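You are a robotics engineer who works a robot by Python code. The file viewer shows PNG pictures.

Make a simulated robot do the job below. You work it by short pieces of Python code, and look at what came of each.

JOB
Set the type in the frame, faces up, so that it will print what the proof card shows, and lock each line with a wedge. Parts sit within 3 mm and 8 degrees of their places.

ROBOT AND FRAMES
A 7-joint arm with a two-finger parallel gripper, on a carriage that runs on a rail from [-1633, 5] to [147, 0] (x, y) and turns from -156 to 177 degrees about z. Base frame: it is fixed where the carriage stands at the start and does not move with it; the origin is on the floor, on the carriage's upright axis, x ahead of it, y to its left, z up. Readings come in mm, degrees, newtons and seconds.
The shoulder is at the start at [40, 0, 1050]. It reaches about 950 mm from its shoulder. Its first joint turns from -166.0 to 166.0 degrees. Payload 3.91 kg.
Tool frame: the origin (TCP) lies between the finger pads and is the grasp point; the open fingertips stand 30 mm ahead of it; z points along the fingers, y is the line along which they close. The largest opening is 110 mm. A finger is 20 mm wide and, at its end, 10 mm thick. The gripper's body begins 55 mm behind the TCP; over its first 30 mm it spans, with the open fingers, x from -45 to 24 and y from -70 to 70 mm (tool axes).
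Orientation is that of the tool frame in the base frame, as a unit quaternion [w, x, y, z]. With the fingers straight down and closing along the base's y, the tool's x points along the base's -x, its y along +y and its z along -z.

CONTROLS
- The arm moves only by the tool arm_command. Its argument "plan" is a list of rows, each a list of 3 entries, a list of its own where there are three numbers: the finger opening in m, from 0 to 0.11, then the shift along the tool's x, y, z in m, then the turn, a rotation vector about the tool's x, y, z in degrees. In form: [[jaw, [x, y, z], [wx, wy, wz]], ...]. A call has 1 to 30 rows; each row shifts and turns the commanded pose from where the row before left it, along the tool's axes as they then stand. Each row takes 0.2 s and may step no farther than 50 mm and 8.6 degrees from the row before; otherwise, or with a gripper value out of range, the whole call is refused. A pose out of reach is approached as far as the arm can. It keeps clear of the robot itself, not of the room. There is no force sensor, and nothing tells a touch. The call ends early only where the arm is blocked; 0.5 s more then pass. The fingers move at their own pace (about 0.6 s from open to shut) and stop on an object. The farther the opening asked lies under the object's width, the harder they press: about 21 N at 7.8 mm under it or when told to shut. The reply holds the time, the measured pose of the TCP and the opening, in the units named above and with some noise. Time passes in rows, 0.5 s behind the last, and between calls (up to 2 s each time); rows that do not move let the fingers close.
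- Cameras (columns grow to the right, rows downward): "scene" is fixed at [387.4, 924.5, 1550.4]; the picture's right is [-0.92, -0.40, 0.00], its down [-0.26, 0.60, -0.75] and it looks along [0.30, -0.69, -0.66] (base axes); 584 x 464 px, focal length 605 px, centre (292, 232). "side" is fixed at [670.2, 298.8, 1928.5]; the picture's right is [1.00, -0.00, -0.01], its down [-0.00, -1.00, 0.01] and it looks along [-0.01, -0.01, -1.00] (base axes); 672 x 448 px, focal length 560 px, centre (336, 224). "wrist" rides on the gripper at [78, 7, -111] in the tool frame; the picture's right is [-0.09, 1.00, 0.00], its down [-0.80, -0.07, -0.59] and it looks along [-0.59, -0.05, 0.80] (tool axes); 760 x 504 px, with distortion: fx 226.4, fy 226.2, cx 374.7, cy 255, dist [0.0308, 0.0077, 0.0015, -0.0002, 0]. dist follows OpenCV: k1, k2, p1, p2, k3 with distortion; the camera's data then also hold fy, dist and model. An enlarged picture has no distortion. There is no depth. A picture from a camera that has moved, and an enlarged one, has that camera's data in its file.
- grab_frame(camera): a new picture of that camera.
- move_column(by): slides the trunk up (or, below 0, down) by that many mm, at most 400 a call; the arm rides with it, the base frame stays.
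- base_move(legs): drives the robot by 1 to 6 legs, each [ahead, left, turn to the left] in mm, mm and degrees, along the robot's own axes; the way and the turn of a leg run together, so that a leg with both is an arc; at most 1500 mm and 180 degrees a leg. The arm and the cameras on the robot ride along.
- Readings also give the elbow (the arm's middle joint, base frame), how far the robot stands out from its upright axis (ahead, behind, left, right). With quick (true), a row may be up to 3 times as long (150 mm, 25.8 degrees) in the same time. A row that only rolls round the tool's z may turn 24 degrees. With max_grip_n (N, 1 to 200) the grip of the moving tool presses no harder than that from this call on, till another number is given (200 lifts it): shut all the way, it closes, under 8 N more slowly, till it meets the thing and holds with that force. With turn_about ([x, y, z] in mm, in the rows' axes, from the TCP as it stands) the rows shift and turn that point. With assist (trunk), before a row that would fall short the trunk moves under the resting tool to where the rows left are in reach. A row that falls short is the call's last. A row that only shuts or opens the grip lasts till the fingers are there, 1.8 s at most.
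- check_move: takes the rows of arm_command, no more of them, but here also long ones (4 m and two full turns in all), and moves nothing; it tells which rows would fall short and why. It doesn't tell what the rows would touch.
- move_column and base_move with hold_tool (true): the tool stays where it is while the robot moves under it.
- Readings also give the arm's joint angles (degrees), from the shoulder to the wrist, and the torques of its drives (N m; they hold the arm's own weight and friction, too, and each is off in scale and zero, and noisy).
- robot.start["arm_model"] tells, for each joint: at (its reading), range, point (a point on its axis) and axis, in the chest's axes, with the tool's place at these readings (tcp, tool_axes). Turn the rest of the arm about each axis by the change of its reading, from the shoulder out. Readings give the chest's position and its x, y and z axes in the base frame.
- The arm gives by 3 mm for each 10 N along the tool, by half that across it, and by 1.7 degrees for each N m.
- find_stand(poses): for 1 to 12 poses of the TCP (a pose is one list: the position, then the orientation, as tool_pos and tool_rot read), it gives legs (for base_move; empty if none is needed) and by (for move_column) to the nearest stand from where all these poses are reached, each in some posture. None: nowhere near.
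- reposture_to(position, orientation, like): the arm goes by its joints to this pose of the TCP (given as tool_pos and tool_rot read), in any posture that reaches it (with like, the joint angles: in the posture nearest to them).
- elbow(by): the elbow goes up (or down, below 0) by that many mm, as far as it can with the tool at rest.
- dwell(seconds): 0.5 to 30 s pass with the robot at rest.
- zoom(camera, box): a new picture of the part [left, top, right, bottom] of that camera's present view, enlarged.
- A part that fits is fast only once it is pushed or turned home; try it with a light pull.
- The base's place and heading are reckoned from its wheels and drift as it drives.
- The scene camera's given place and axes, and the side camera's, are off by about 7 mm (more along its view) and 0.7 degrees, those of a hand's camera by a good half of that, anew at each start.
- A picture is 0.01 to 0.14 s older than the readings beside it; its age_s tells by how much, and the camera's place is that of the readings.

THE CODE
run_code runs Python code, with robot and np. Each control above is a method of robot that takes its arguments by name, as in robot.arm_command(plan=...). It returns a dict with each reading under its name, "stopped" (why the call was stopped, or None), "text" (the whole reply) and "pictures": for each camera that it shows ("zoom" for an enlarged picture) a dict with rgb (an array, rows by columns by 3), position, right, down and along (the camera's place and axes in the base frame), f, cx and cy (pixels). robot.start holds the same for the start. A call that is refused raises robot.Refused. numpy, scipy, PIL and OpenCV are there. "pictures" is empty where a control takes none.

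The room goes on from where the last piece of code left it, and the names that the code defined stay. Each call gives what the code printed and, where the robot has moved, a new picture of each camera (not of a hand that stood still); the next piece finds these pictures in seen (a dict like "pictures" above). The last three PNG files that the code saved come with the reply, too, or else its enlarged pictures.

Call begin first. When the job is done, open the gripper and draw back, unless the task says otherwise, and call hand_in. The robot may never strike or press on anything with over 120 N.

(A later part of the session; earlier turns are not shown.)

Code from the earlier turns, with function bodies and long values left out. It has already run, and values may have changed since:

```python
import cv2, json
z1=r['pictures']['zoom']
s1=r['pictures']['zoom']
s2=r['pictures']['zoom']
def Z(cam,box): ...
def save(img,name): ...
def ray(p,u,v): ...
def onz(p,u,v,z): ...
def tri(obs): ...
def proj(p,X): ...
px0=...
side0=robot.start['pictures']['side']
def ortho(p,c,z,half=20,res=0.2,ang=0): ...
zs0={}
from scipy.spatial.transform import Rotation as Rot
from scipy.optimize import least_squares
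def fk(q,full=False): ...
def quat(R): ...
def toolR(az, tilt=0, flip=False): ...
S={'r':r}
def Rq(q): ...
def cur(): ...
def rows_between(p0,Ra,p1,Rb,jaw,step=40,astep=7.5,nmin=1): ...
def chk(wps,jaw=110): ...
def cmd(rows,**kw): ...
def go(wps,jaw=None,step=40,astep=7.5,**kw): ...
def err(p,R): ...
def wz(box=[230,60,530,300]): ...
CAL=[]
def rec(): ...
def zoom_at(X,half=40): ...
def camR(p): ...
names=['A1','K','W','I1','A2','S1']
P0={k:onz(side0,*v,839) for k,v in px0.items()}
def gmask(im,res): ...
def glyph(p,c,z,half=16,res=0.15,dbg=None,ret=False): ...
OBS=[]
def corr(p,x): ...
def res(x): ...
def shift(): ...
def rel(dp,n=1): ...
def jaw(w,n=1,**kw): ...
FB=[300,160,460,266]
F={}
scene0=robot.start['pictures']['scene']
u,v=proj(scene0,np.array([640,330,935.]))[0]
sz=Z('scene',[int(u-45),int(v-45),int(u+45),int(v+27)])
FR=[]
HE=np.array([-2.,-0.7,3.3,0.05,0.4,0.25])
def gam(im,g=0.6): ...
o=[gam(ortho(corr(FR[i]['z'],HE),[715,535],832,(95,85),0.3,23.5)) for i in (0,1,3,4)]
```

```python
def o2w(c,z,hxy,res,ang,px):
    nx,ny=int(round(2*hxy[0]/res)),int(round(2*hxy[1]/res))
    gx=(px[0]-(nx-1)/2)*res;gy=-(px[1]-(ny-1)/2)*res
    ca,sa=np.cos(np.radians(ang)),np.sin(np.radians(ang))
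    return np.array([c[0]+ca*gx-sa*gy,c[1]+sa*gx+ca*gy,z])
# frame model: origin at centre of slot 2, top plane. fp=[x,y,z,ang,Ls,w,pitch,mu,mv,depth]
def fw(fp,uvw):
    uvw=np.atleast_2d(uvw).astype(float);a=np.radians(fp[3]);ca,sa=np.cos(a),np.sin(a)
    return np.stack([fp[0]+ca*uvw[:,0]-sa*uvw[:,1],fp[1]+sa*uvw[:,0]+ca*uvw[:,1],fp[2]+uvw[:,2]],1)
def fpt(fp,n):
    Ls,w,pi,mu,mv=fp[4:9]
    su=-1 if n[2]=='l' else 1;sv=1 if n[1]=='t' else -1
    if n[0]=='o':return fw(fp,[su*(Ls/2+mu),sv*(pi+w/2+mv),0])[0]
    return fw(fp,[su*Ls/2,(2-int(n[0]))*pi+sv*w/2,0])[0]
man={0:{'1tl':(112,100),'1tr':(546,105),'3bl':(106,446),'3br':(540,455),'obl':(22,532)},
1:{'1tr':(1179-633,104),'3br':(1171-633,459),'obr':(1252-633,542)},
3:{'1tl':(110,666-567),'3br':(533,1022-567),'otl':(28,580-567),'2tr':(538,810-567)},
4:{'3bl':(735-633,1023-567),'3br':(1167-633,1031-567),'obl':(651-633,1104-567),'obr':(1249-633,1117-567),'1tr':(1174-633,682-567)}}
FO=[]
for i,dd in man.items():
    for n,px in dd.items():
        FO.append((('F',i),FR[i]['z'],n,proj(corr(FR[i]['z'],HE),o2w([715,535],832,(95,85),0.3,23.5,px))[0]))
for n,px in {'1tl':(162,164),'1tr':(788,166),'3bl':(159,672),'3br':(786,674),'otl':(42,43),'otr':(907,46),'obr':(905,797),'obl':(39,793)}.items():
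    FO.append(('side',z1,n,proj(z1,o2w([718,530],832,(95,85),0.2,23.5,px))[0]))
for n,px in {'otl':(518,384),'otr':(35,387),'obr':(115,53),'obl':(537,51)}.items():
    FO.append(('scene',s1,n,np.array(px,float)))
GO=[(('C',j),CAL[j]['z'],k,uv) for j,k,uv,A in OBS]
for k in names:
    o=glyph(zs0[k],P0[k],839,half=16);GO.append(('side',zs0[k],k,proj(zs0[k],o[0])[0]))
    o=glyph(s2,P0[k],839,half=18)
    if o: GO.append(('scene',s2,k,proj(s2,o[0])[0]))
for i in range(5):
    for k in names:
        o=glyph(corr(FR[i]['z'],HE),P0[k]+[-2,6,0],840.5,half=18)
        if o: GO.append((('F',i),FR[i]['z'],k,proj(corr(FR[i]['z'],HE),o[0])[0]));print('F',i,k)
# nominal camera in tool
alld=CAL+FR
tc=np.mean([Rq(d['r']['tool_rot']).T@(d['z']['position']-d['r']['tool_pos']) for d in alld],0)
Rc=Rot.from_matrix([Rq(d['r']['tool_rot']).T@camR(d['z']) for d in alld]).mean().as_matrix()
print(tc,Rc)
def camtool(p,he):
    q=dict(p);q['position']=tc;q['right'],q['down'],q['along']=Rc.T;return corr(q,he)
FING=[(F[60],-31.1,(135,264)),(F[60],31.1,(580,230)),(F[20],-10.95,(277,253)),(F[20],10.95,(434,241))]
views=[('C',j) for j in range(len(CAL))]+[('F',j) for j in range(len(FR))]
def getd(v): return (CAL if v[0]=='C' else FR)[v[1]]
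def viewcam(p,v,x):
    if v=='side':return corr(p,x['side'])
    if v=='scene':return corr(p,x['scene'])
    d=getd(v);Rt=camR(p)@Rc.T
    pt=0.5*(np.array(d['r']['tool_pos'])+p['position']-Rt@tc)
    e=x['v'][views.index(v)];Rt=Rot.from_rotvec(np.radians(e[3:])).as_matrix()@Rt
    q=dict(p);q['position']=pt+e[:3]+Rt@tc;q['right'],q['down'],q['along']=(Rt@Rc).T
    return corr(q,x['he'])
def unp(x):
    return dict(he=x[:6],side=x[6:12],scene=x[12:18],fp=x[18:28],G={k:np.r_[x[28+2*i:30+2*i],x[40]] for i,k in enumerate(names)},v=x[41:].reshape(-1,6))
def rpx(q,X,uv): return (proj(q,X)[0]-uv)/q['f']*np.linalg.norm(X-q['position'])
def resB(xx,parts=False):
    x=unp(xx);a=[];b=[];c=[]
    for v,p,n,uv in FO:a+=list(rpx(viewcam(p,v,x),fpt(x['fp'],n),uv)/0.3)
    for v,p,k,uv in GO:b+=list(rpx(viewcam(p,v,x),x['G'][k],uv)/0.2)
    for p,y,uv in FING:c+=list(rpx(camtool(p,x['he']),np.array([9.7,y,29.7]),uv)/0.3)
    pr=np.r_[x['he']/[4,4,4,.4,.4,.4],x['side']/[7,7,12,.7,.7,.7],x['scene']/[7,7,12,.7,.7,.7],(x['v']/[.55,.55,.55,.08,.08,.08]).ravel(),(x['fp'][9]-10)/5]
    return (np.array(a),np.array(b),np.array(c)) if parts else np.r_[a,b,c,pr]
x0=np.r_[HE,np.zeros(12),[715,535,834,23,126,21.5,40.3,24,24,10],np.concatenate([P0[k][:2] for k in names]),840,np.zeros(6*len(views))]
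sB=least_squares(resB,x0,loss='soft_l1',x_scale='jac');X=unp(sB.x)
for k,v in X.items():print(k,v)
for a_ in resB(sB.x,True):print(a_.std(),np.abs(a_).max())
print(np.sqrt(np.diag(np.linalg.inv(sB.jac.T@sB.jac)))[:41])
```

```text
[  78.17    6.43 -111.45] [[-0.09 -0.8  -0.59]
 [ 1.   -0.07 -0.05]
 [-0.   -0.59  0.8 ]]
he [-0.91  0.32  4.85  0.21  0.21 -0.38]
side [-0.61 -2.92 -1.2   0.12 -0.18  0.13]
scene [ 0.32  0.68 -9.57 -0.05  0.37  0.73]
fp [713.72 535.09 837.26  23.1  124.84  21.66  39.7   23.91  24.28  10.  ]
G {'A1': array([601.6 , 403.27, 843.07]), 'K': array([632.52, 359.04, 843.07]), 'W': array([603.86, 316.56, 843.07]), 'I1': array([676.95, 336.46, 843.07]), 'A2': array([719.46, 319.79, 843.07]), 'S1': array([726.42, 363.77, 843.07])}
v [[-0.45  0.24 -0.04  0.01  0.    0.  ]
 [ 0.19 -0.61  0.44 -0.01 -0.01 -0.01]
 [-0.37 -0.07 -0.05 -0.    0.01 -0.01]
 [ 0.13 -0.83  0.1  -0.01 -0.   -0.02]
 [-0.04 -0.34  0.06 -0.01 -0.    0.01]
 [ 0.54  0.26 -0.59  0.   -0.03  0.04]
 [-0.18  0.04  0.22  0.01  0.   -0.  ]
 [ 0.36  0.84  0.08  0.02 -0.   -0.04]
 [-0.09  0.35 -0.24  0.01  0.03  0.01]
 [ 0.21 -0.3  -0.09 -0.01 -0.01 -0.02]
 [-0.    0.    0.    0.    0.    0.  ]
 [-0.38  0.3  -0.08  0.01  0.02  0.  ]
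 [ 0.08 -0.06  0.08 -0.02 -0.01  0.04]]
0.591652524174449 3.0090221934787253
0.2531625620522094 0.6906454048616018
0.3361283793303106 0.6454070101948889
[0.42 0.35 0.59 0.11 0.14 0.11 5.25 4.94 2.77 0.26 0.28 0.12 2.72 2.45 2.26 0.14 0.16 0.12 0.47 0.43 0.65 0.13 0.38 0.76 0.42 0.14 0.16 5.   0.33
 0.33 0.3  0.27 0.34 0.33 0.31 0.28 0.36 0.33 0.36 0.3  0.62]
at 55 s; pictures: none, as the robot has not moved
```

```python
from scipy.ndimage import map_coordinates,gaussian_filter1d
HE=X['he'].copy();SIDE=X['side'].copy();SCENE=X['scene'].copy()
def prep(p):
    if 'L' not in p: p['L']=np.log(cv2.GaussianBlur(p['rgb'].astype(np.float32),(0,0),0.7)+12)
    return p['L']
def find_edges(p,segs,rng,mask=None,thr=0.012,spacing=2.0):
    # segs: list of (A,B) in 3D; returns list of (seg index,t,uv,strength)
    L=prep(p);H,W_=L.shape[:2];out=[]
    for si,(A,B) in enumerate(segs):
        ln=np.linalg.norm(B-A);n=max(2,int(ln/spacing))
        ts=(np.arange(n)+0.5)/n;ts=ts[(ts*ln>1.2)&((1-ts)*ln>1.2)]
        if len(ts)==0:continue
        Pw=A+ts[:,None]*(B-A);uv=proj(p,Pw);uv2=proj(p,Pw+(B-A)/ln*0.1)
        for t,X_,c,c2 in zip(ts,Pw,uv,uv2):
            tg=c2-c
            if np.linalg.norm(tg)<1e-6:continue
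            tg/=np.linalg.norm(tg);nr=np.array([-tg[1],tg[0]])
            sc=p['f']/((X_-p['position'])@p['along']);r=max(2.,rng*sc)
            s=np.arange(-r-2,r+2.01,0.5);tt=np.linspace(-1,1,5)*min(0.8*sc,5)
            G=c+s[:,None,None]*nr+tt[None,:,None]*tg
            if G[...,0].min()<2 or G[...,1].min()<2 or G[...,0].max()>W_-3 or G[...,1].max()>H-3:continue
            if mask is not None and mask[G[...,1].astype(int),G[...,0].astype(int)].any():continue
            pr=np.stack([map_coordinates(L[...,k],[G[...,1],G[...,0]],order=1).mean(1) for k in range(3)],1)
            g=gaussian_filter1d(pr,1.2,axis=0,order=1)*2
            lum=g.mean(1);m=np.sqrt(lum**2+4*((g-lum[:,None])**2).sum(1))
            mw=m*np.exp(-0.5*(s/(1.0*r))**2)
            ok=np.r_[False,(m[1:-1]>=m[:-2])&(m[1:-1]>=m[2:]),False]&(np.abs(s)<=r)
            if not ok.any():continue
            i=np.argmax(np.where(ok,mw,-1))
            if m[i]<thr:continue
            den=m[i-1]-2*m[i]+m[i+1];ds=0.5*(m[i-1]-m[i+1])/den*0.5 if den<0 else 0
            out.append((si,t,c+(s[i]+ds)*nr,m[i]))
    return out
def edge_res(p,segs,E):
    if not E:return np.zeros(0)
    si=np.array([e[0] for e in E]);t=np.array([e[1] for e in E]);uv=np.array([e[2] for e in E])
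    A=np.array([s[0] for s in segs])[si];B=np.array([s[1] for s in segs])[si]
    Pw=A+t[:,None]*(B-A);c=proj(p,Pw);tg=proj(p,Pw+(B-A)*0.01)-c;tg/=np.linalg.norm(tg,axis=1)[:,None]
    sc=p['f']/((Pw-p['position'])@p['along'])
    return ((uv-c)[:,0]*-tg[:,1]+(uv-c)[:,1]*tg[:,0])/sc
BOXE=[((0,1),(0,2)),((1,2),(0,3)),((2,3),(0,4)),((3,0),(0,5)),((4,5),(1,2)),((5,6),(1,3)),((6,7),(1,4)),((7,4),(1,5)),((0,4),(2,5)),((1,5),(2,3)),((2,6),(3,4)),((3,7),(4,5))]
def box_pts(c,R,dims):
    a,b,h=dims
    V=np.array([[-a/2,-b/2,0],[a/2,-b/2,0],[a/2,b/2,0],[-a/2,b/2,0]]*2,float);V[4:,2]=-h
    return V@R.T+c
def box_vis(c,R,dims,cam):
    a,b,h=dims;o=R.T@(cam-c)
    vis=[o[2]>0,o[2]<-h,o[1]<-b/2,o[0]>a/2,o[1]>b/2,o[0]<-a/2]
    return [i for i,(e,f) in enumerate(BOXE) if vis[f[0]] or vis[f[1]]]
def box_segs(c,R,dims,idx):
    V=box_pts(c,R,dims);return [(V[BOXE[i][0][0]],V[BOXE[i][0][1]]) for i in idx]
def Rz(a): return Rot.from_euler('z',a,degrees=True).as_matrix()
def draw(p,segs,col=(0,255,0),im=None,E=None):
    im=p['rgb'].copy() if im is None else im
    for A,B in segs:
        u=proj(p,np.linspace(A,B,6))
        if np.abs(u).max()<5000: cv2.polylines(im,[np.round(u*16).astype(np.int32)],False,col,1,cv2.LINE_AA,4)
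    for e in E or []: cv2.circle(im,tuple(np.round(e[2]).astype(int)),1,(255,0,0),-1)
    return im
# up-direction of each letter (deg); box x axis = letter right = up-90
UP=dict(A1=8,K=87,W=-88,I1=130,A2=-130,S1=5,E1=-150,D=40,S2=40,H=107,T=-85,L=3,h1=90,h2=-3,h3=7,E2=115,S3=82,I2=0)
vc=[viewcam(CAL[j]['z'],('C',j),X) for j in range(len(CAL))]
xb=np.r_[18,20,22,842.5,np.concatenate([np.r_[X['G'][k][:2],UP[k]-90] for k in names])]
for rng in [2.5,1.5,1.0,0.7]:
    EE=[]
    for q in vc:
        for i,k in enumerate(names):
            c=np.r_[xb[4+3*i:6+3*i],xb[3]];R=Rz(xb[6+3*i]);idx=box_vis(c,R,xb[:3],q['position'])
            EE.append((q,i,idx,find_edges(q,box_segs(c,R,xb[:3],idx),rng)))
    f=lambda x:np.concatenate([edge_res(q,box_segs(np.r_[x[4+3*i:6+3*i],x[3]],Rz(x[6+3*i]),x[:3],idx),E) for q,i,idx,E in EE])
    s=least_squares(f,xb,loss='cauchy',f_scale=rng/4);xb=s.x;print(xb[:4],np.median(np.abs(s.fun)))
print(xb[4:].reshape(-1,3))
for j,n in [(1,'a'),(5,'b')]:
    im=None
    for q,i,idx,E in EE:
        if q is vc[j]: im=draw(q,box_segs(np.r_[xb[4+3*i:6+3*i],xb[3]],Rz(xb[6+3*i]),xb[:3],idx),im=im)
    save(im,n+'.png')
```

```text
[ 17.72  19.63  22.35 841.93] 0.14179446266562176
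[ 17.69  19.64  22.29 841.96] 0.11484477800440943
[ 17.69  19.63  22.29 841.96] 0.10925259810501267
[ 17.69  19.63  22.31 841.97] 0.10821045056299888
[[ 602.32  403.48  -82.89]
 [ 631.65  358.98   -3.42]
 [ 603.93  316.18 -176.7 ]
 [ 676.98  336.48   49.24]
 [ 719.06  319.21 -218.81]
 [ 726.56  363.81  -84.1 ]]
at 55 s; pictures: a.png, b.png
```

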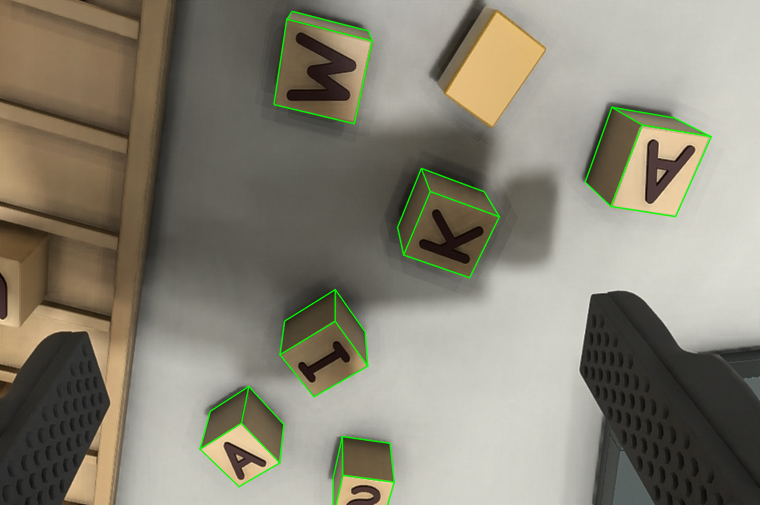

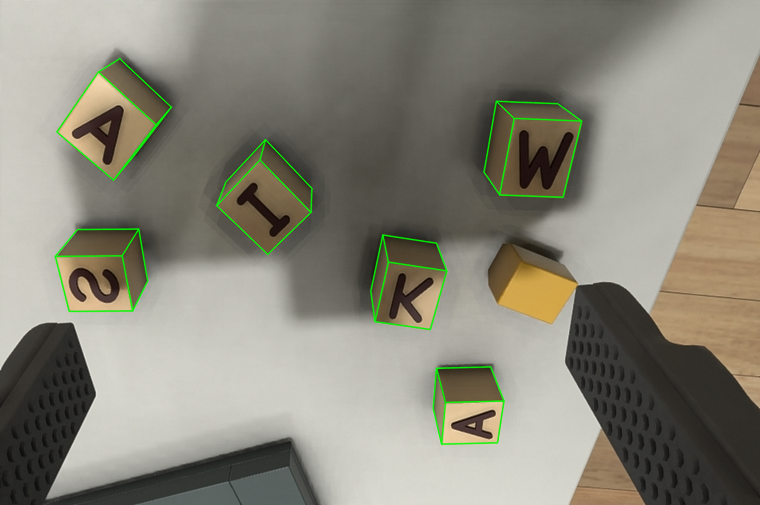

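```python
def frame_segs(fp,cam,floor=True):
    Ls,w,pi,mu,mv,dp=fp[4:10];Sg=[]
    a=np.radians(fp[3]);o=Rz(fp[3]).T@(cam-fp[:3])
    for vc_ in (pi,0,-pi):
        for sv in (1,-1):
            Sg.append(([-Ls/2,vc_+sv*w/2,0],[Ls/2,vc_+sv*w/2,0]))
        Sg.append(([Ls/2,vc_-w/2,0],[Ls/2,vc_+w/2,0]));Sg.append(([-Ls/2,vc_-w/2,0],[-Ls/2,vc_+w/2,0]))
        if floor: Sg.append(([Ls/2,vc_-w/4,-dp],[Ls/2,vc_+w/4,-dp]))
    V=pi+w/2+mv;U=Ls/2+mu
    Sg+=[([-U,V,0],[U,V,0]),([-U,-V,0],[U,-V,0]),([U,-V,0],[U,V,0]),([-U,-V,0],[-U,V,0])]
    return [tuple(fw(fp,np.array(s))) for s in Sg]
def grip_mask(p,gap,extra=None,pad=3):
    # mask of fingers and gripper body in a wrist picture
    q=camtool(p,HE);H,W_=p['rgb'].shape[:2];m=np.zeros((H,W_),np.uint8)
    bx=[([-11,11],[gap/2,gap/2+11],[0,31]),([-11,11],[gap/2,gap/2+17],[-55,9]),([-11,11],[-gap/2-11,-gap/2],[0,31]),([-11,11],[-gap/2-17,-gap/2],[-55,9]),([-45,25],[-72,72],[-70,-54])]
    Vs=[np.array([[x,y,z] for x in b[0] for y in b[1] for z in b[2]],float) for b in bx]
    if extra is not None:Vs.append(extra)
    for V in Vs:
        u=np.clip(proj(q,V),-2e4,2e4).astype(np.int32);cv2.fillConvexPoly(m,cv2.convexHull(u),1)
    return cv2.dilate(m,np.ones((2*pad+1,)*2))
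fp=X['fp'].copy();fp[9]=11
vf=[viewcam(FR[j]['z'],('F',j),X) for j in range(5)];mk=[grip_mask(q,110) for q in vf]
def pert(q,e,c):
    Rr=Rot.from_rotvec(np.radians(e[3:])).as_matrix();o=dict(q)
    o['position']=Rr@(q['position']-c)+c+e[:3]
    for k in('right','down','along'):o[k]=Rr@q[k]
    return o
xf=np.r_[fp,np.zeros(30)]
for q in vf:prep(q)
for rng in [2.0,1.5,1.0,0.7]:
    EE=[find_edges(pert(q,xf[10+6*j:16+6*j],q['position']),frame_segs(xf[:10],q['position']),rng,mk[j]) for j,q in enumerate(vf)]
    f=lambda x:np.concatenate([edge_res(pert(q,x[10+6*j:16+6*j],q['position']),frame_segs(x[:10],q['position']),EE[j])/0.6 for j,q in enumerate(vf)]+[(x[10:].reshape(-1,6)/[.55,.55,.55,.12,.12,.12]).ravel()])
    s=least_squares(f,xf,loss='cauchy',f_scale=rng/2);xf=s.x;print(xf[:10],np.median(np.abs(s.fun))*.6)
print(xf[10:].reshape(-1,6))
for j,n in [(0,'a'),(2,'b')]:
    q=pert(vf[j],xf[10+6*j:16+6*j],vf[j]['position'])
    im=gam(q['rgb']);im[mk[j]>0]//=2
    save(draw(q,frame_segs(xf[:10],q['position']),im=im,E=EE[j]),n+'.png')
```

```text
[712.97 534.47 838.35  23.18 124.3   21.02  39.78  23.75  24.22   8.99] 0.04961146430309535
[712.96 534.47 838.38  23.18 124.29  21.03  39.78  23.76  24.22   8.98] 0.04864805807135416
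[712.95 534.48 838.41  23.18 124.3   21.03  39.79  23.79  24.21   8.98] 0.045855744307687796
[712.92 534.46 838.4   23.18 124.32  21.04  39.79  23.81  24.21   8.98] 0.043266287796159895
[[ 0.12  0.   -0.06 -0.04  0.03  0.01]
 [ 0.05  0.02  0.52 -0.16  0.   -0.02]
 [-0.39 -0.    0.02 -0.04 -0.01 -0.01]
 [-0.31  0.08  0.08 -0.05 -0.02  0.02]
 [ 0.03 -0.16 -0.18 -0.2  -0.07  0.01]]
at 55 s; pictures: a.png, b.png
```

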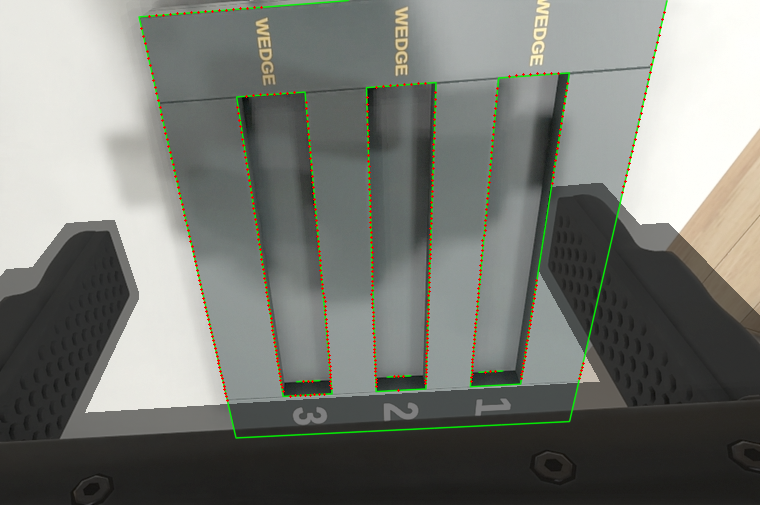

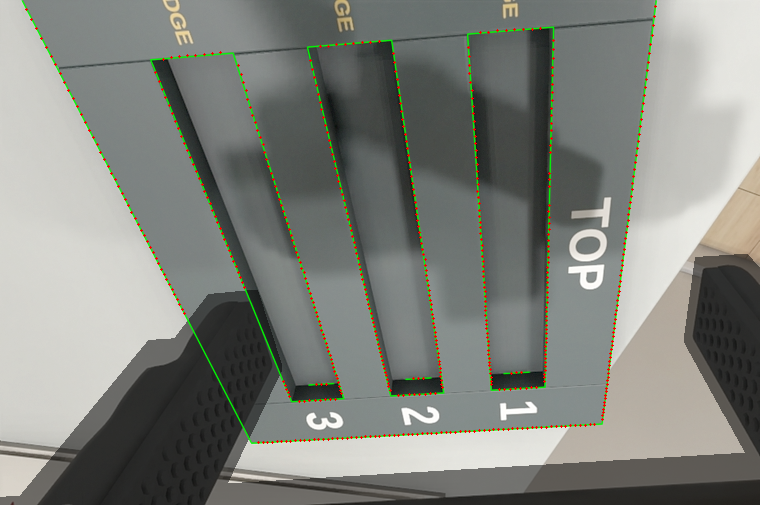

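```python
FP=xf[:10].copy();FP[2]=838.0
DIM=np.array([17.7,19.65,22.3]);ZT=842.0
def fit_box(q,c,az,dims=DIM,mask=None,rngs=(3,2,1.2,0.7),freez=False,top_only=False):
    x=np.r_[c,az].astype(float);z0=c[2]
    for rng in rngs:
        idx=box_vis(x[:3],Rz(x[3]),dims,q['position'])
        if top_only: idx=[i for i in idx if i<4]
        E=find_edges(q,box_segs(x[:3],Rz(x[3]),dims,idx),rng,mask,spacing=1.2)
        f=lambda y:np.r_[edge_res(q,box_segs(y[:3],Rz(y[3]),dims,idx),E),(y[2]-z0)*(0.5 if freez else 30)]
        s=least_squares(f,x,loss='cauchy',f_scale=rng/4);x=s.x
    return x,float(np.mean(np.abs(s.fun[:-1])<0.3)),len(E),box_segs(x[:3],Rz(x[3]),dims,idx)
def crop(q,im,c,half=22,out=160):
    u,v=proj(q,c)[0];h=half*q['f']/((c-q['position'])@q['along'])
    M=np.array([[out/2/h,0,out/2-u*out/2/h],[0,out/2/h,out/2-v*out/2/h]])
    return cv2.warpAffine(im,M,(out,out),flags=cv2.INTER_AREA)
UP['I1']=139
PC={};tiles=[]
for k in list(UP):
    q=corr(zs0[k],SIDE);prep(q)
    g=glyph(q,onz(corr(side0,SIDE),*px0[k],843),843,half=16)[0]
    z=ZT+(5 if k in('h2','I2') else 0)
    g=onz(q,*proj(q,g)[0],z+1)
    x,good,n,sg=fit_box(q,np.r_[g[:2],z],UP[k]-90,rngs=(2.5,1.5,1,0.7),top_only=k in('h2','I2'))
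    PC[k]=x;print(k,x,round(good,2),n)
    t=crop(q,draw(q,sg),x[:3]);cv2.putText(t,k,(2,14),0,0.5,(255,0,0),1);tiles.append(t)
save(np.vstack([np.hstack(tiles[i*6:i*6+6]) for i in range(3)]),'a.png')
sd=corr(side0,SIDE);sc_=corr(scene0,SCENE)
print('card',[tri([(sd,*a_),(sc_,*b_)])[0] for a_,b_ in [((440,70),(79,392)),((455,191),(155,278)),((537,179),(76,184))]])
sA=Z('scene',[190,150,290,230]);sB_=Z('scene',[215,200,325,285])
```

```text
A1 [602.27 403.49 842.   -81.45] 0.91 126
K [631.53 358.99 842.    -3.57] 0.71 122
W [ 603.84  316.17  842.   -177.32] 0.91 126
I1 [677.08 336.52 842.    50.32] 0.87 126
A2 [ 719.12  319.5   842.   -221.3 ] 0.83 126
S1 [726.52 363.85 842.   -81.6 ] 0.86 121
E1 [ 806.84  314.14  842.   -242.26] 0.87 125
D [945.9  314.13 842.   -48.76] 0.9 122
S2 [944.3  243.45 842.   -51.69] 0.97 124
H [988.99 242.01 842.    16.34] 0.96 123
T [ 952.8   158.52  842.   -174.06] 0.94 117
L [889.35  89.76 842.   -85.3 ] 0.98 125
h1 [919.78  84.36 842.     2.9 ] 0.98 125
h2 [837.42  87.01 847.   -93.97] 1.0 52
h3 [716.79 -48.55 842.   -82.96] 1.0 98
E2 [647.29 -39.37 842.    23.88] 0.97 123
S3 [568.11 124.19 842.    -8.98] 0.95 126
I2 [783.94 198.34 847.   -89.59] 0.98 52
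card [array([856.66, 597.56, 825.85]), array([885.47, 359.73, 819.2 ]), array([987.85, 370.17, 996.2 ])]
at 55 s; pictures: a.png
```

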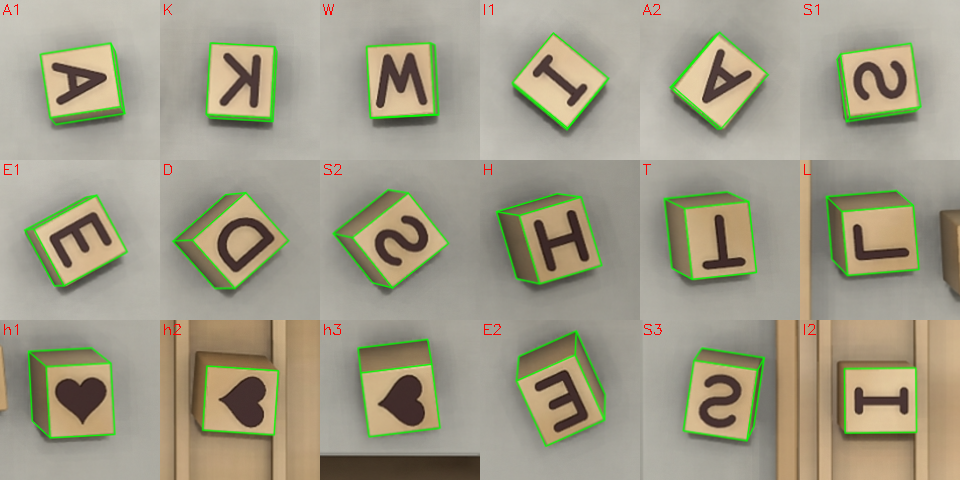

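```python
tiles=[];t2=[]
for k in ['S1','S2','S3','I1','I2','H','W','K']:
    q=corr(zs0[k],SIDE);x=PC[k]
    im=ortho(q,x[:2],x[2]+0.7,12,0.15,x[3]);tiles.append(im)
    g=im[...,1];t2.append(np.dstack([g,g[::-1,::-1],g[::-1,::-1]]))
save(np.vstack([np.hstack(tiles),np.hstack(t2)]),'a.png')
pz=Z('scene',[0,190,165,385]);save(pz['rgb'],'b.png')
```

```text
at 55 s; pictures: a.png, b.png
```

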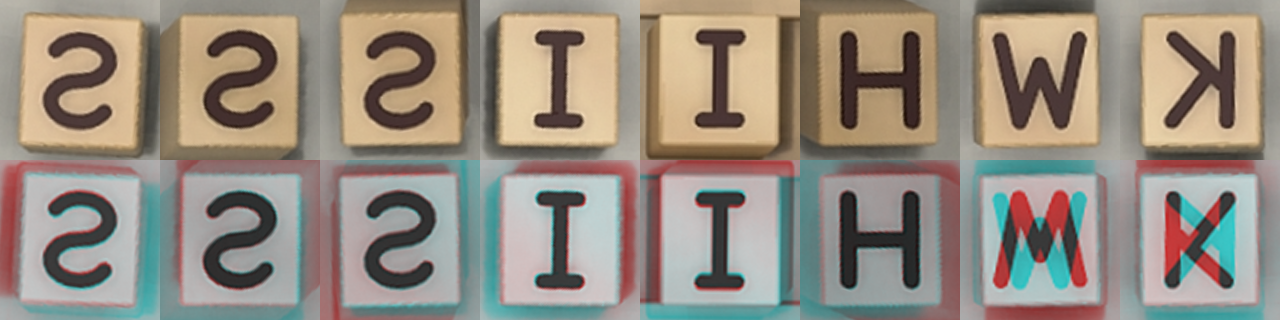

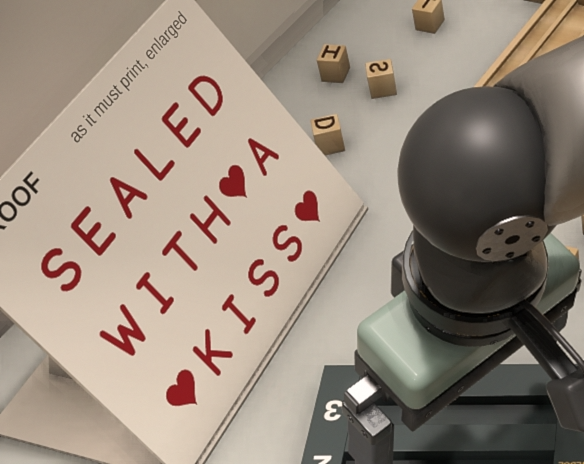

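```python
def dvec(az): return np.array([np.cos(np.radians(az)),np.sin(np.radians(az)),0])
EZ=np.array([0,0,1.])
def cam_at(p,pt,Rt):
    q=dict(p);q['position']=pt+Rt@tc;q['right'],q['down'],q['along']=(Rt@Rc).T;return corr(q,HE)
WF={k:v for k,v in CAL[0]['full'].items() if k!='rgb'}
def wview(Xc,half=45,settle=True):
    if settle:S['r']=robot.dwell(seconds=0.5)
    pt,Rt=cur();u,v=proj(cam_at(WF,pt,Rt),np.array(Xc,float))[0]
    hw=half*1.508;u=np.clip(u,hw,760-hw);v=np.clip(v,half,504-half)
    p=Z('wrist',[int(u-hw),int(v-half),int(u+hw),int(v+half)]);prep(p)
    Rt=camR(p)@Rc.T;pt=0.5*(pt+p['position']-Rt@tc)
    return cam_at(p,pt,Rt),pt,Rt,p
def azt(R):
    y=R[:,1];az=np.degrees(np.arctan2(-y[0],y[1]));az+=360*np.round((S.get('az',az)-az)/360)
    return az,np.degrees(np.arctan2(R[:,2]@dvec(az),-R[2,2]))
def tip(p=None,R=None):
    if p is None:p,R=S['cmd'] or cur()
    return p+30*R[:,2]
def P(tp,az,t):
    R=toolR(az,t);return np.array(tp,float)-30*R[:,2],R
def path(wps):
    p,R=S['cmd'] or cur();a0,t0=azt(R);t_=tip(p,R);out=[]
    for tp,az,t in wps:
        tp=np.array(tp,float);n=int(max(1,np.ceil(abs(az-a0)/30),np.ceil(np.linalg.norm(tp-t_)/160)))
        for i in range(1,n+1):
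            f=i/n;out.append(P(t_+(tp-t_)*f,a0+(az-a0)*f,t0+(t-t0)*f))
        t_,a0,t0=tp,az,t
    return out
def fly(wps,step=40,astep=7.5,check=True):
    w=path(wps)
    if check:
        c=chk(w,S['jaw'])
        if c!='every row is in reach':raise RuntimeError(c)
    r=go(w,step=step,astep=astep);S['az']=wps[-1][1]
    if r['stopped']:raise RuntimeError(r['stopped'])
    e=err(*S['cmd'])
    if np.linalg.norm(e[0])>7 or np.linalg.norm(e[1])>2:raise RuntimeError(('off',e,r['text']))
    return r
ZTR=893.
def travel(tp,az,t,zt=ZTR):
    p,R=S['cmd'] or cur();a0,t0=azt(R);t_=tip(p,R);w=[]
    if t_[2]<zt-3:w.append(([t_[0],t_[1],zt],a0,t0))
    w.append(([tp[0],tp[1],max(zt,tp[2])],az,t))
    if tp[2]<zt:w.append((tp,az,t))
    return fly(w)
def grasp_tip(c,az,t,deep=10.5,off=-1.7):
    return np.array(c[:3])+off*dvec(az)-EZ*(deep-10*np.sin(np.radians(abs(t))))
def near(a,ref,per=360): return a+per*np.round((ref-a)/per)
LOG=[]
def look_piece(k,dims=DIM,rngs=(3.5,2.2,1.2,0.7),top_only=False):
    x=PC[k];q,pt,Rt,p=wview(x[:3]-[0,0,6],42)
    m=grip_mask(q,S['r']['finger_gap'])
    xn,good,n,sg=fit_box(q,x[:3],x[3],dims,m,rngs,freez=True,top_only=top_only)
    S['cmd']=(pt,Rt);S['dbg']=draw(q,sg)
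    print(k,'seen',xn,'d',xn-x,'good %.2f'%good,n)
    return xn,good
S['az']=-20
jaw(32)
k='S3';az=PC[k][3];t=22
travel(grasp_tip(PC[k],az,t)+EZ*28,az,t)
print(S['r']['text'])
xn,good=look_piece(k);save(S['dbg'],'a.png')
```

```text
time: 59.6
tool_pos: [555.4, 126.5, 887.8]
tool_rot: [0.191, 0.075, 0.979, -0.014]
finger_gap: 31.9
joint angles: [-17.9, 20.4, -31.6, 141.3, -16.0, 2.1, 47.1]
joint torques: [1.15, -14.08, -0.25, -4.2, -0.03, -0.26, 0.08]
elbow: [303.1, 134.2, 1396.8]
joints allow a turn about the tool's z of: [220.0, -280.0]
trunk travel left (down, up): [-495.0, 95.0]
robot x, y, heading: [153.0, 0.3, 32.7]
stands out: [446.0, 1739.0, 1180.0, 213.0]
chest position: [151.9, -1.8, 1050.9]
chest axes: [[0.8419, 0.5397, -0.0001], [-0.5397, 0.8419, 0.0001], [0.0001, 0.0, 1.0]]
S3 seen [566.24 124.6  842.92  -8.48] d [-1.87  0.41  0.92  0.5 ] good 0.91 98
at 60 s; pictures: scene, wrist, side, a.png
```

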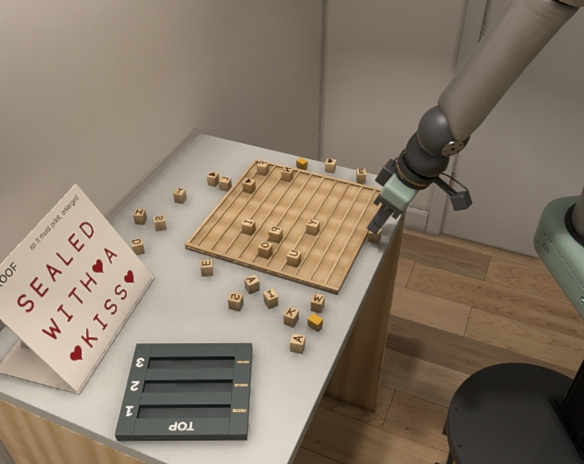

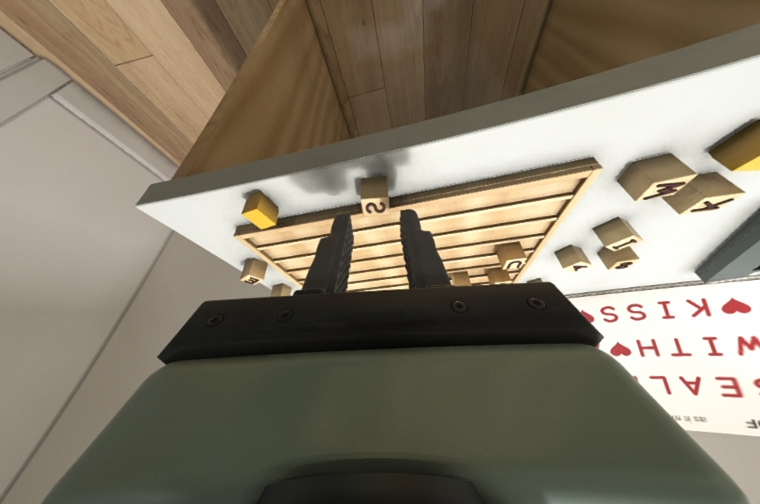

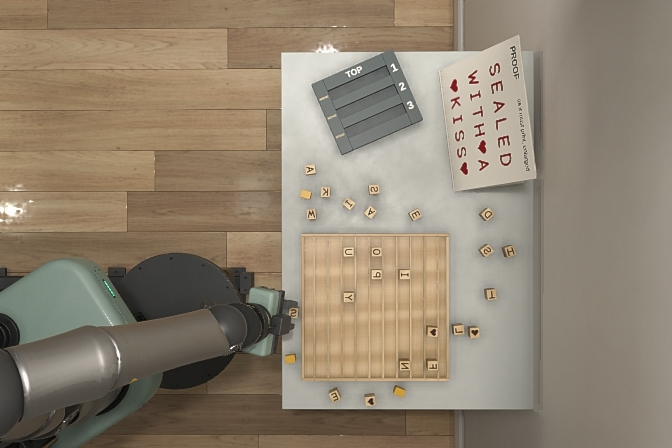

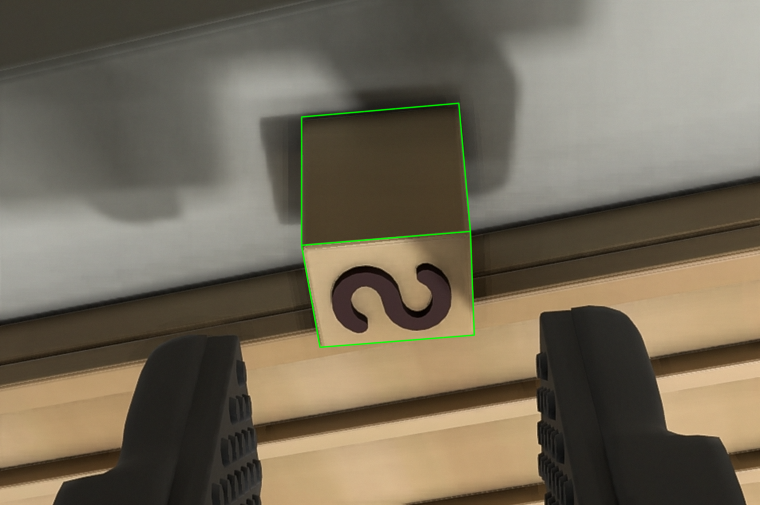

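```python
def rel_tip(x):
    R=S['cmd'][1];return Rz(x[3]).T@(tip()-x[:3])
PC[k]=xn
fly([(grasp_tip(xn,xn[3],t)+EZ*14,xn[3],t),(grasp_tip(xn,xn[3],t),xn[3],t)],step=8)
xn,good=look_piece(k,rngs=(2.2,1.2,0.7));save(S['dbg'],'a.png')
print(rel_tip(xn),azt(S['cmd'][1]))
```

```text
S3 seen [565.93 124.58 843.59  -8.85] d [-0.32 -0.01  0.67 -0.37] good 0.95 98
[-1.79 -0.76 -4.87] (np.float64(-8.740385300277664), np.float64(22.056594187697442))
at 62 s; pictures: scene, wrist, side, a.png
```

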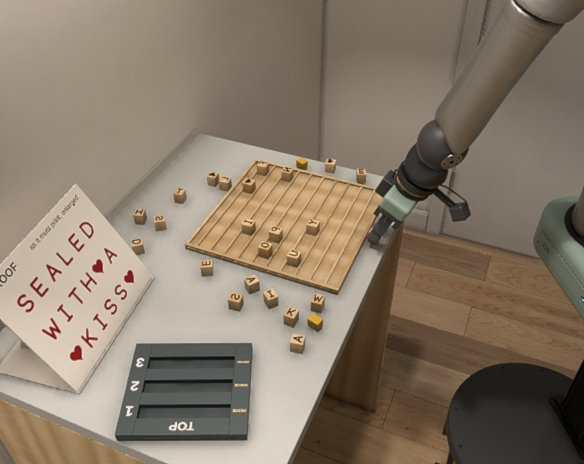

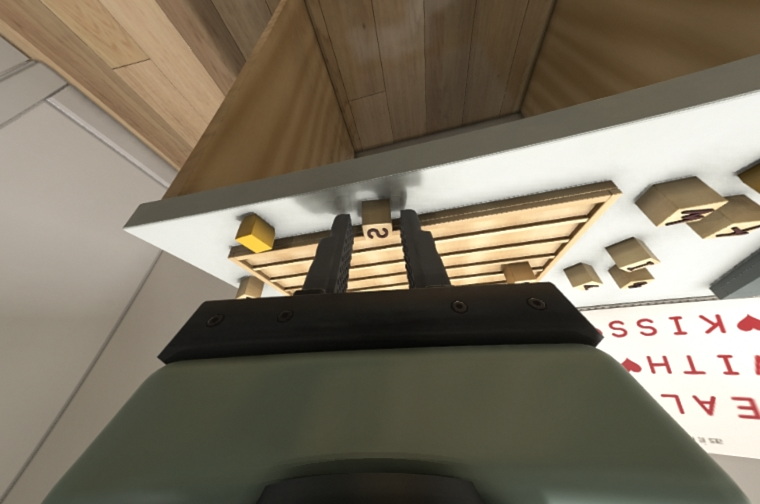

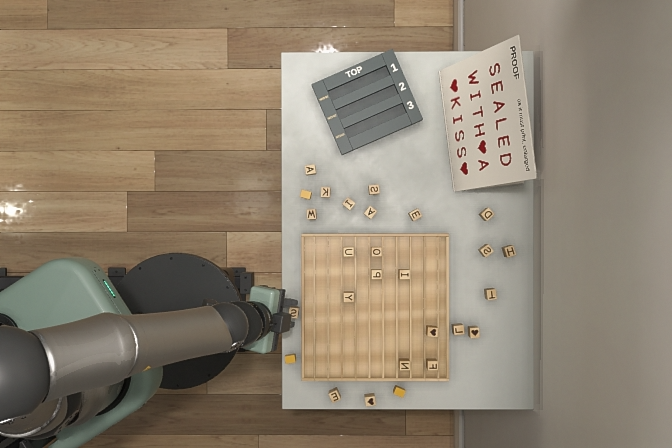

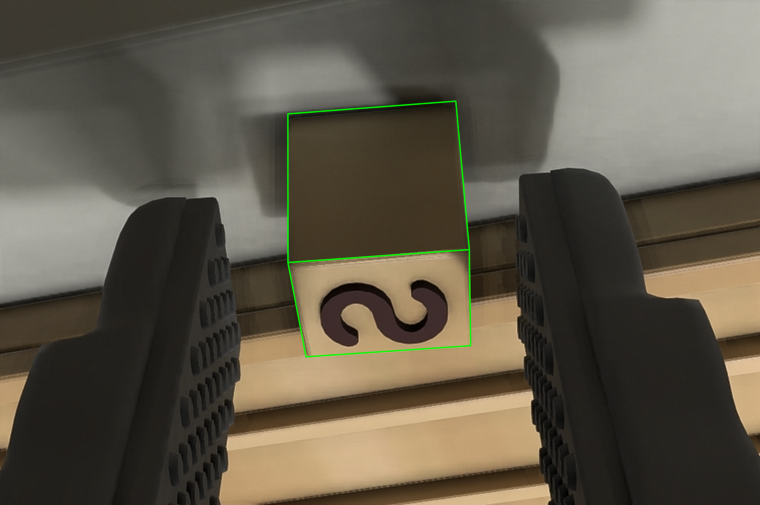

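```python
FN=np.array([[0,0,1],[0,0,-1],[0,-1,0],[1,0,0],[0,1,0],[-1,0,0]],float)
def rbox_segs(c,R,dims,idx,cam):
    a,b,h,r=dims
    V=box_pts(c-r*R[:,2],R,(a-2*r,b-2*r,h-2*r));o=R.T@(cam-c)
    vis=[o[2]>0,o[2]<-h,o[1]<-b/2,o[0]>a/2,o[1]>b/2,o[0]<-a/2];out=[]
    for i in idx:
        (i0,i1),(f0,f1)=BOXE[i];A,B=V[i0],V[i1];n0=R@(FN[f0]+FN[f1])/np.sqrt(2)
        n=np.cross(B-A,A-cam);n/=np.linalg.norm(n);n*=np.sign(n@n0)
        if vis[f0] and vis[f1]:
            e=np.abs(n@n0);w=np.clip((e-0.55)/0.15,0,1);n=(1-w)*n0+w*n
        out.append((A+r*n,B+r*n))
    return out
q_,pt_,Rt_,p_=wview(xn[:3]-[0,0,6],42)
VV=[(q,i) for q in vc for i in range(6)]
xr=np.r_[18,20,22.5,0.5,842,xb[4:],xn[[0,1,3]]+[1.5,0,0],0]
def seg_of(x,q,i,idx=None):
    c=np.r_[x[5+3*i:7+3*i],x[4]+(x[-1] if i==6 else 0)];R=Rz(x[7+3*i])
    idx=box_vis(c,R,x[:3],q['position']) if idx is None else idx
    return rbox_segs(c,R,x[:4],idx,q['position']),idx
VV.append((q_,6))
for rng in [1.5,1.0,0.7,0.7]:
    EE=[]
    for q,i in VV:
        sg,idx=seg_of(xr,q,i);EE.append((q,i,idx,find_edges(q,sg,rng,spacing=1.2)))
    f=lambda x:np.concatenate([edge_res(q,seg_of(x,q,i,idx)[0],E) for q,i,idx,E in EE]+[[x[-1]*0.05]])
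    s=least_squares(f,xr,loss='cauchy',f_scale=rng/4);xr=s.x;print(xr[:5],xr[-4:],np.median(np.abs(s.fun)))
```

```text
[ 18.01  20.    22.65   0.8  842.16] [567.81 124.16  -9.05  -0.33] 0.0973324057812112
[ 18.    19.97  22.65   0.79 842.19] [567.42 124.25  -8.93   0.08] 0.09136725707037813
[ 18.01  19.98  22.72   0.83 842.23] [567.35 124.27  -8.88   0.19] 0.08668365779503368
[ 18.01  19.98  22.72   0.84 842.23] [567.35 124.27  -8.87   0.19] 0.0866529890580996
at 62 s; pictures: scene, wrist, side, 216_zoom.png
```

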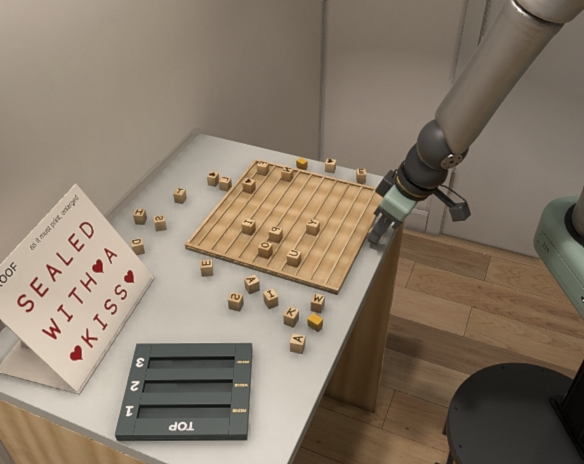

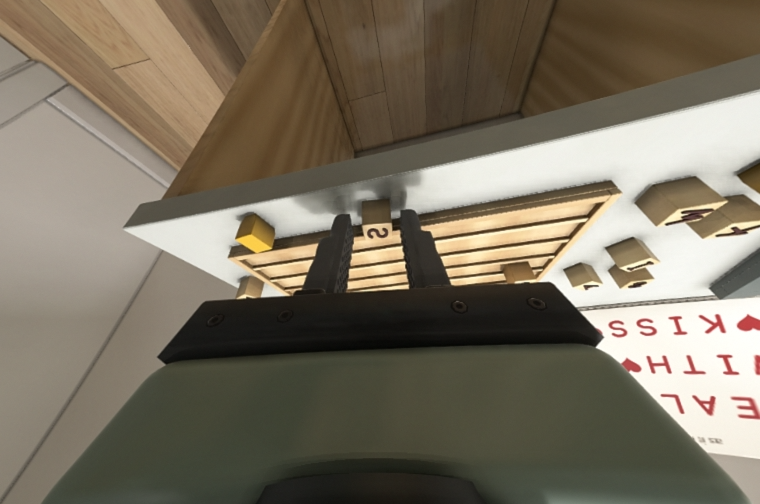

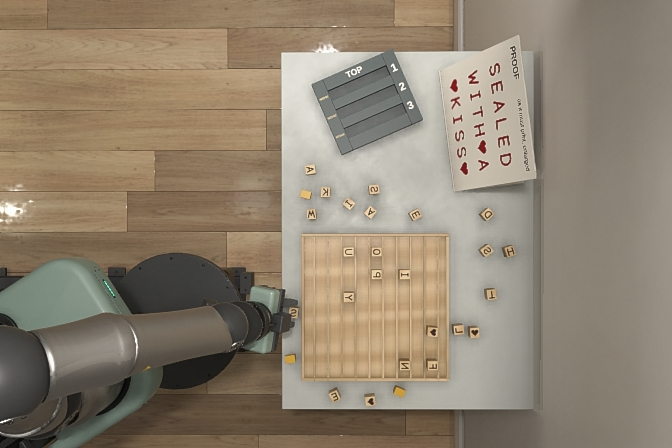

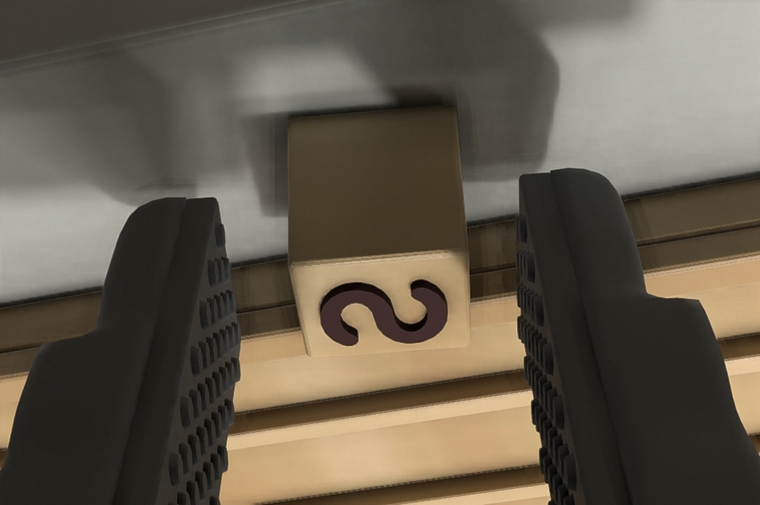

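```python
DIM=np.array([18,20,22.75,0.82]);ZT=842.3
def fit_box(q,c,az,dims=DIM,mask=None,rngs=(3,2,1.2,0.7),freez=False,top_only=False,z0=None):
    x=np.r_[c,az].astype(float);z0=c[2] if z0 is None else z0;cam=q['position']
    for rng in rngs:
        idx=box_vis(x[:3],Rz(x[3]),dims[:3],cam)
        if top_only: idx=[i for i in idx if i<4]
        E=find_edges(q,rbox_segs(x[:3],Rz(x[3]),dims,idx,cam),rng,mask,spacing=1.2)
        f=lambda y:np.r_[edge_res(q,rbox_segs(y[:3],Rz(y[3]),dims,idx,cam),E),(y[2]-z0)*(0.7 if freez else 30)]
        def loss(z,r=rng/4):
            rho=np.vstack([r*r*np.log1p(z/r/r),1/(1+z/r/r),-1/r/r/(1+z/r/r)**2]);rho[:,-1]=[z[-1],1,0];return rho
        s=least_squares(f,x,loss=loss);x=s.x
    return x,float(np.mean(np.abs(s.fun[:-1])<0.3)),len(E),rbox_segs(x[:3],Rz(x[3]),dims,idx,cam)
ZP={k:ZT for k in PC}
def look_piece(k,dims=DIM,rngs=(3.5,2.2,1.2,0.7),top_only=False):
    x=PC[k].copy();x[2]=ZP[k];q,pt,Rt,p=wview(x[:3]-[0,0,6],42)
    m=grip_mask(q,S['r']['finger_gap'])
    xn,good,n,sg=fit_box(q,x[:3],x[3],dims,m,rngs,freez=True,top_only=top_only)
    S['cmd']=(pt,Rt);S['dbg']=draw(q,sg)
    print(k,'seen',xn,'d',xn-x,'good %.2f'%good,n,'tip rel',rel_tip(xn))
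    return xn,good
def held_fit(p,h0,dims=DIM,rngs=(2,1.2,0.7),mask=True):
    # h0=(c,R) of the held box in the tool frame
    q=camtool(p,HE);prep(p);q['L']=p['L'];cam=q['position'];c0,R0_=h0
    m=grip_mask(p,dims[1]+0.6,pad=1) if mask else None
    x=np.zeros(6)
    def pose(y):
        Rr=Rot.from_rotvec(np.radians(y[3:])).as_matrix();piv=np.array([0,0,26.])
        return Rr@(c0-piv)+piv+y[:3],Rr@R0_
    for rng in rngs:
        idx=box_vis(*pose(x),dims[:3],cam)
        E=find_edges(q,rbox_segs(*pose(x),dims,idx,cam),rng,m,spacing=1.0)
        f=lambda y:np.r_[edge_res(q,rbox_segs(*pose(y),dims,idx,cam),E),y*[0.5,0.1,0.5,0.25,0.25,0.25]]
        def loss(z,r=rng/4):
            rho=np.vstack([r*r*np.log1p(z/r/r),1/(1+z/r/r),-1/r/r/(1+z/r/r)**2]);rho[0,-6:]=z[-6:];rho[1,-6:]=1;rho[2,-6:]=0;return rho
        s=least_squares(f,x,loss=loss);x=s.x
    return pose(x),x,float(np.mean(np.abs(s.fun[:-6])<0.3)),len(E),draw(q,rbox_segs(*pose(x),dims,idx,cam),E=E)
PC[k]=np.array([567.35,124.27,842.3,-8.87])
xn,good=look_piece(k,rngs=(2.2,1.2,0.7))
fly([(grasp_tip(xn,xn[3],t),xn[3],t)],step=8,check=False)
xn,good=look_piece(k,rngs=(2.2,1.2,0.7))
pt,Rt=S['cmd'];c=Rt.T@(xn[:3]-pt);c[1]=0
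H0=(c,toolR(0,azt(Rt)[1]).T)
r=jaw(10,max_grip_n=20);print(r['finger_gap'])
q,pt,Rt,p=wview(xn[:3]-[0,0,6],42);h,dx,good,n,im=held_fit(p,H0);print(H0[0],dx,good,n);save(im,'a.png')
fly([(tip()+EZ*12,xn[3],t),(tip()+EZ*55,xn[3],t)],step=15)
q,pt,Rt,p=wview(tip(),42);h2,dx,good,n,im=held_fit(p,h);print(h2[0],dx,good,n,S['r']['finger_gap']);save(im,'b.png')
```

```text
S3 seen [567.54 124.23 842.28  -8.95] d [ 0.19 -0.04 -0.02 -0.08] good 0.85 91 tip rel [-3.43 -0.66 -3.5 ]
S3 seen [567.75 124.33 842.04  -9.04] d [ 0.4   0.06 -0.26 -0.17] good 0.80 91 tip rel [-0.68 -0.46 -7.03]
18.9
[-3.22  0.   23.72] [-0.12 -0.13 -0.41 -0.22 -1.47  0.53] 0.9827586206896551 58
[-3.26 -0.16 23.13] [ 0.02  0.   -0.08  0.11 -0.21 -0.11] 0.9655172413793104 58 18.9
at 67 s; pictures: scene, wrist, side, a.png, b.png
```

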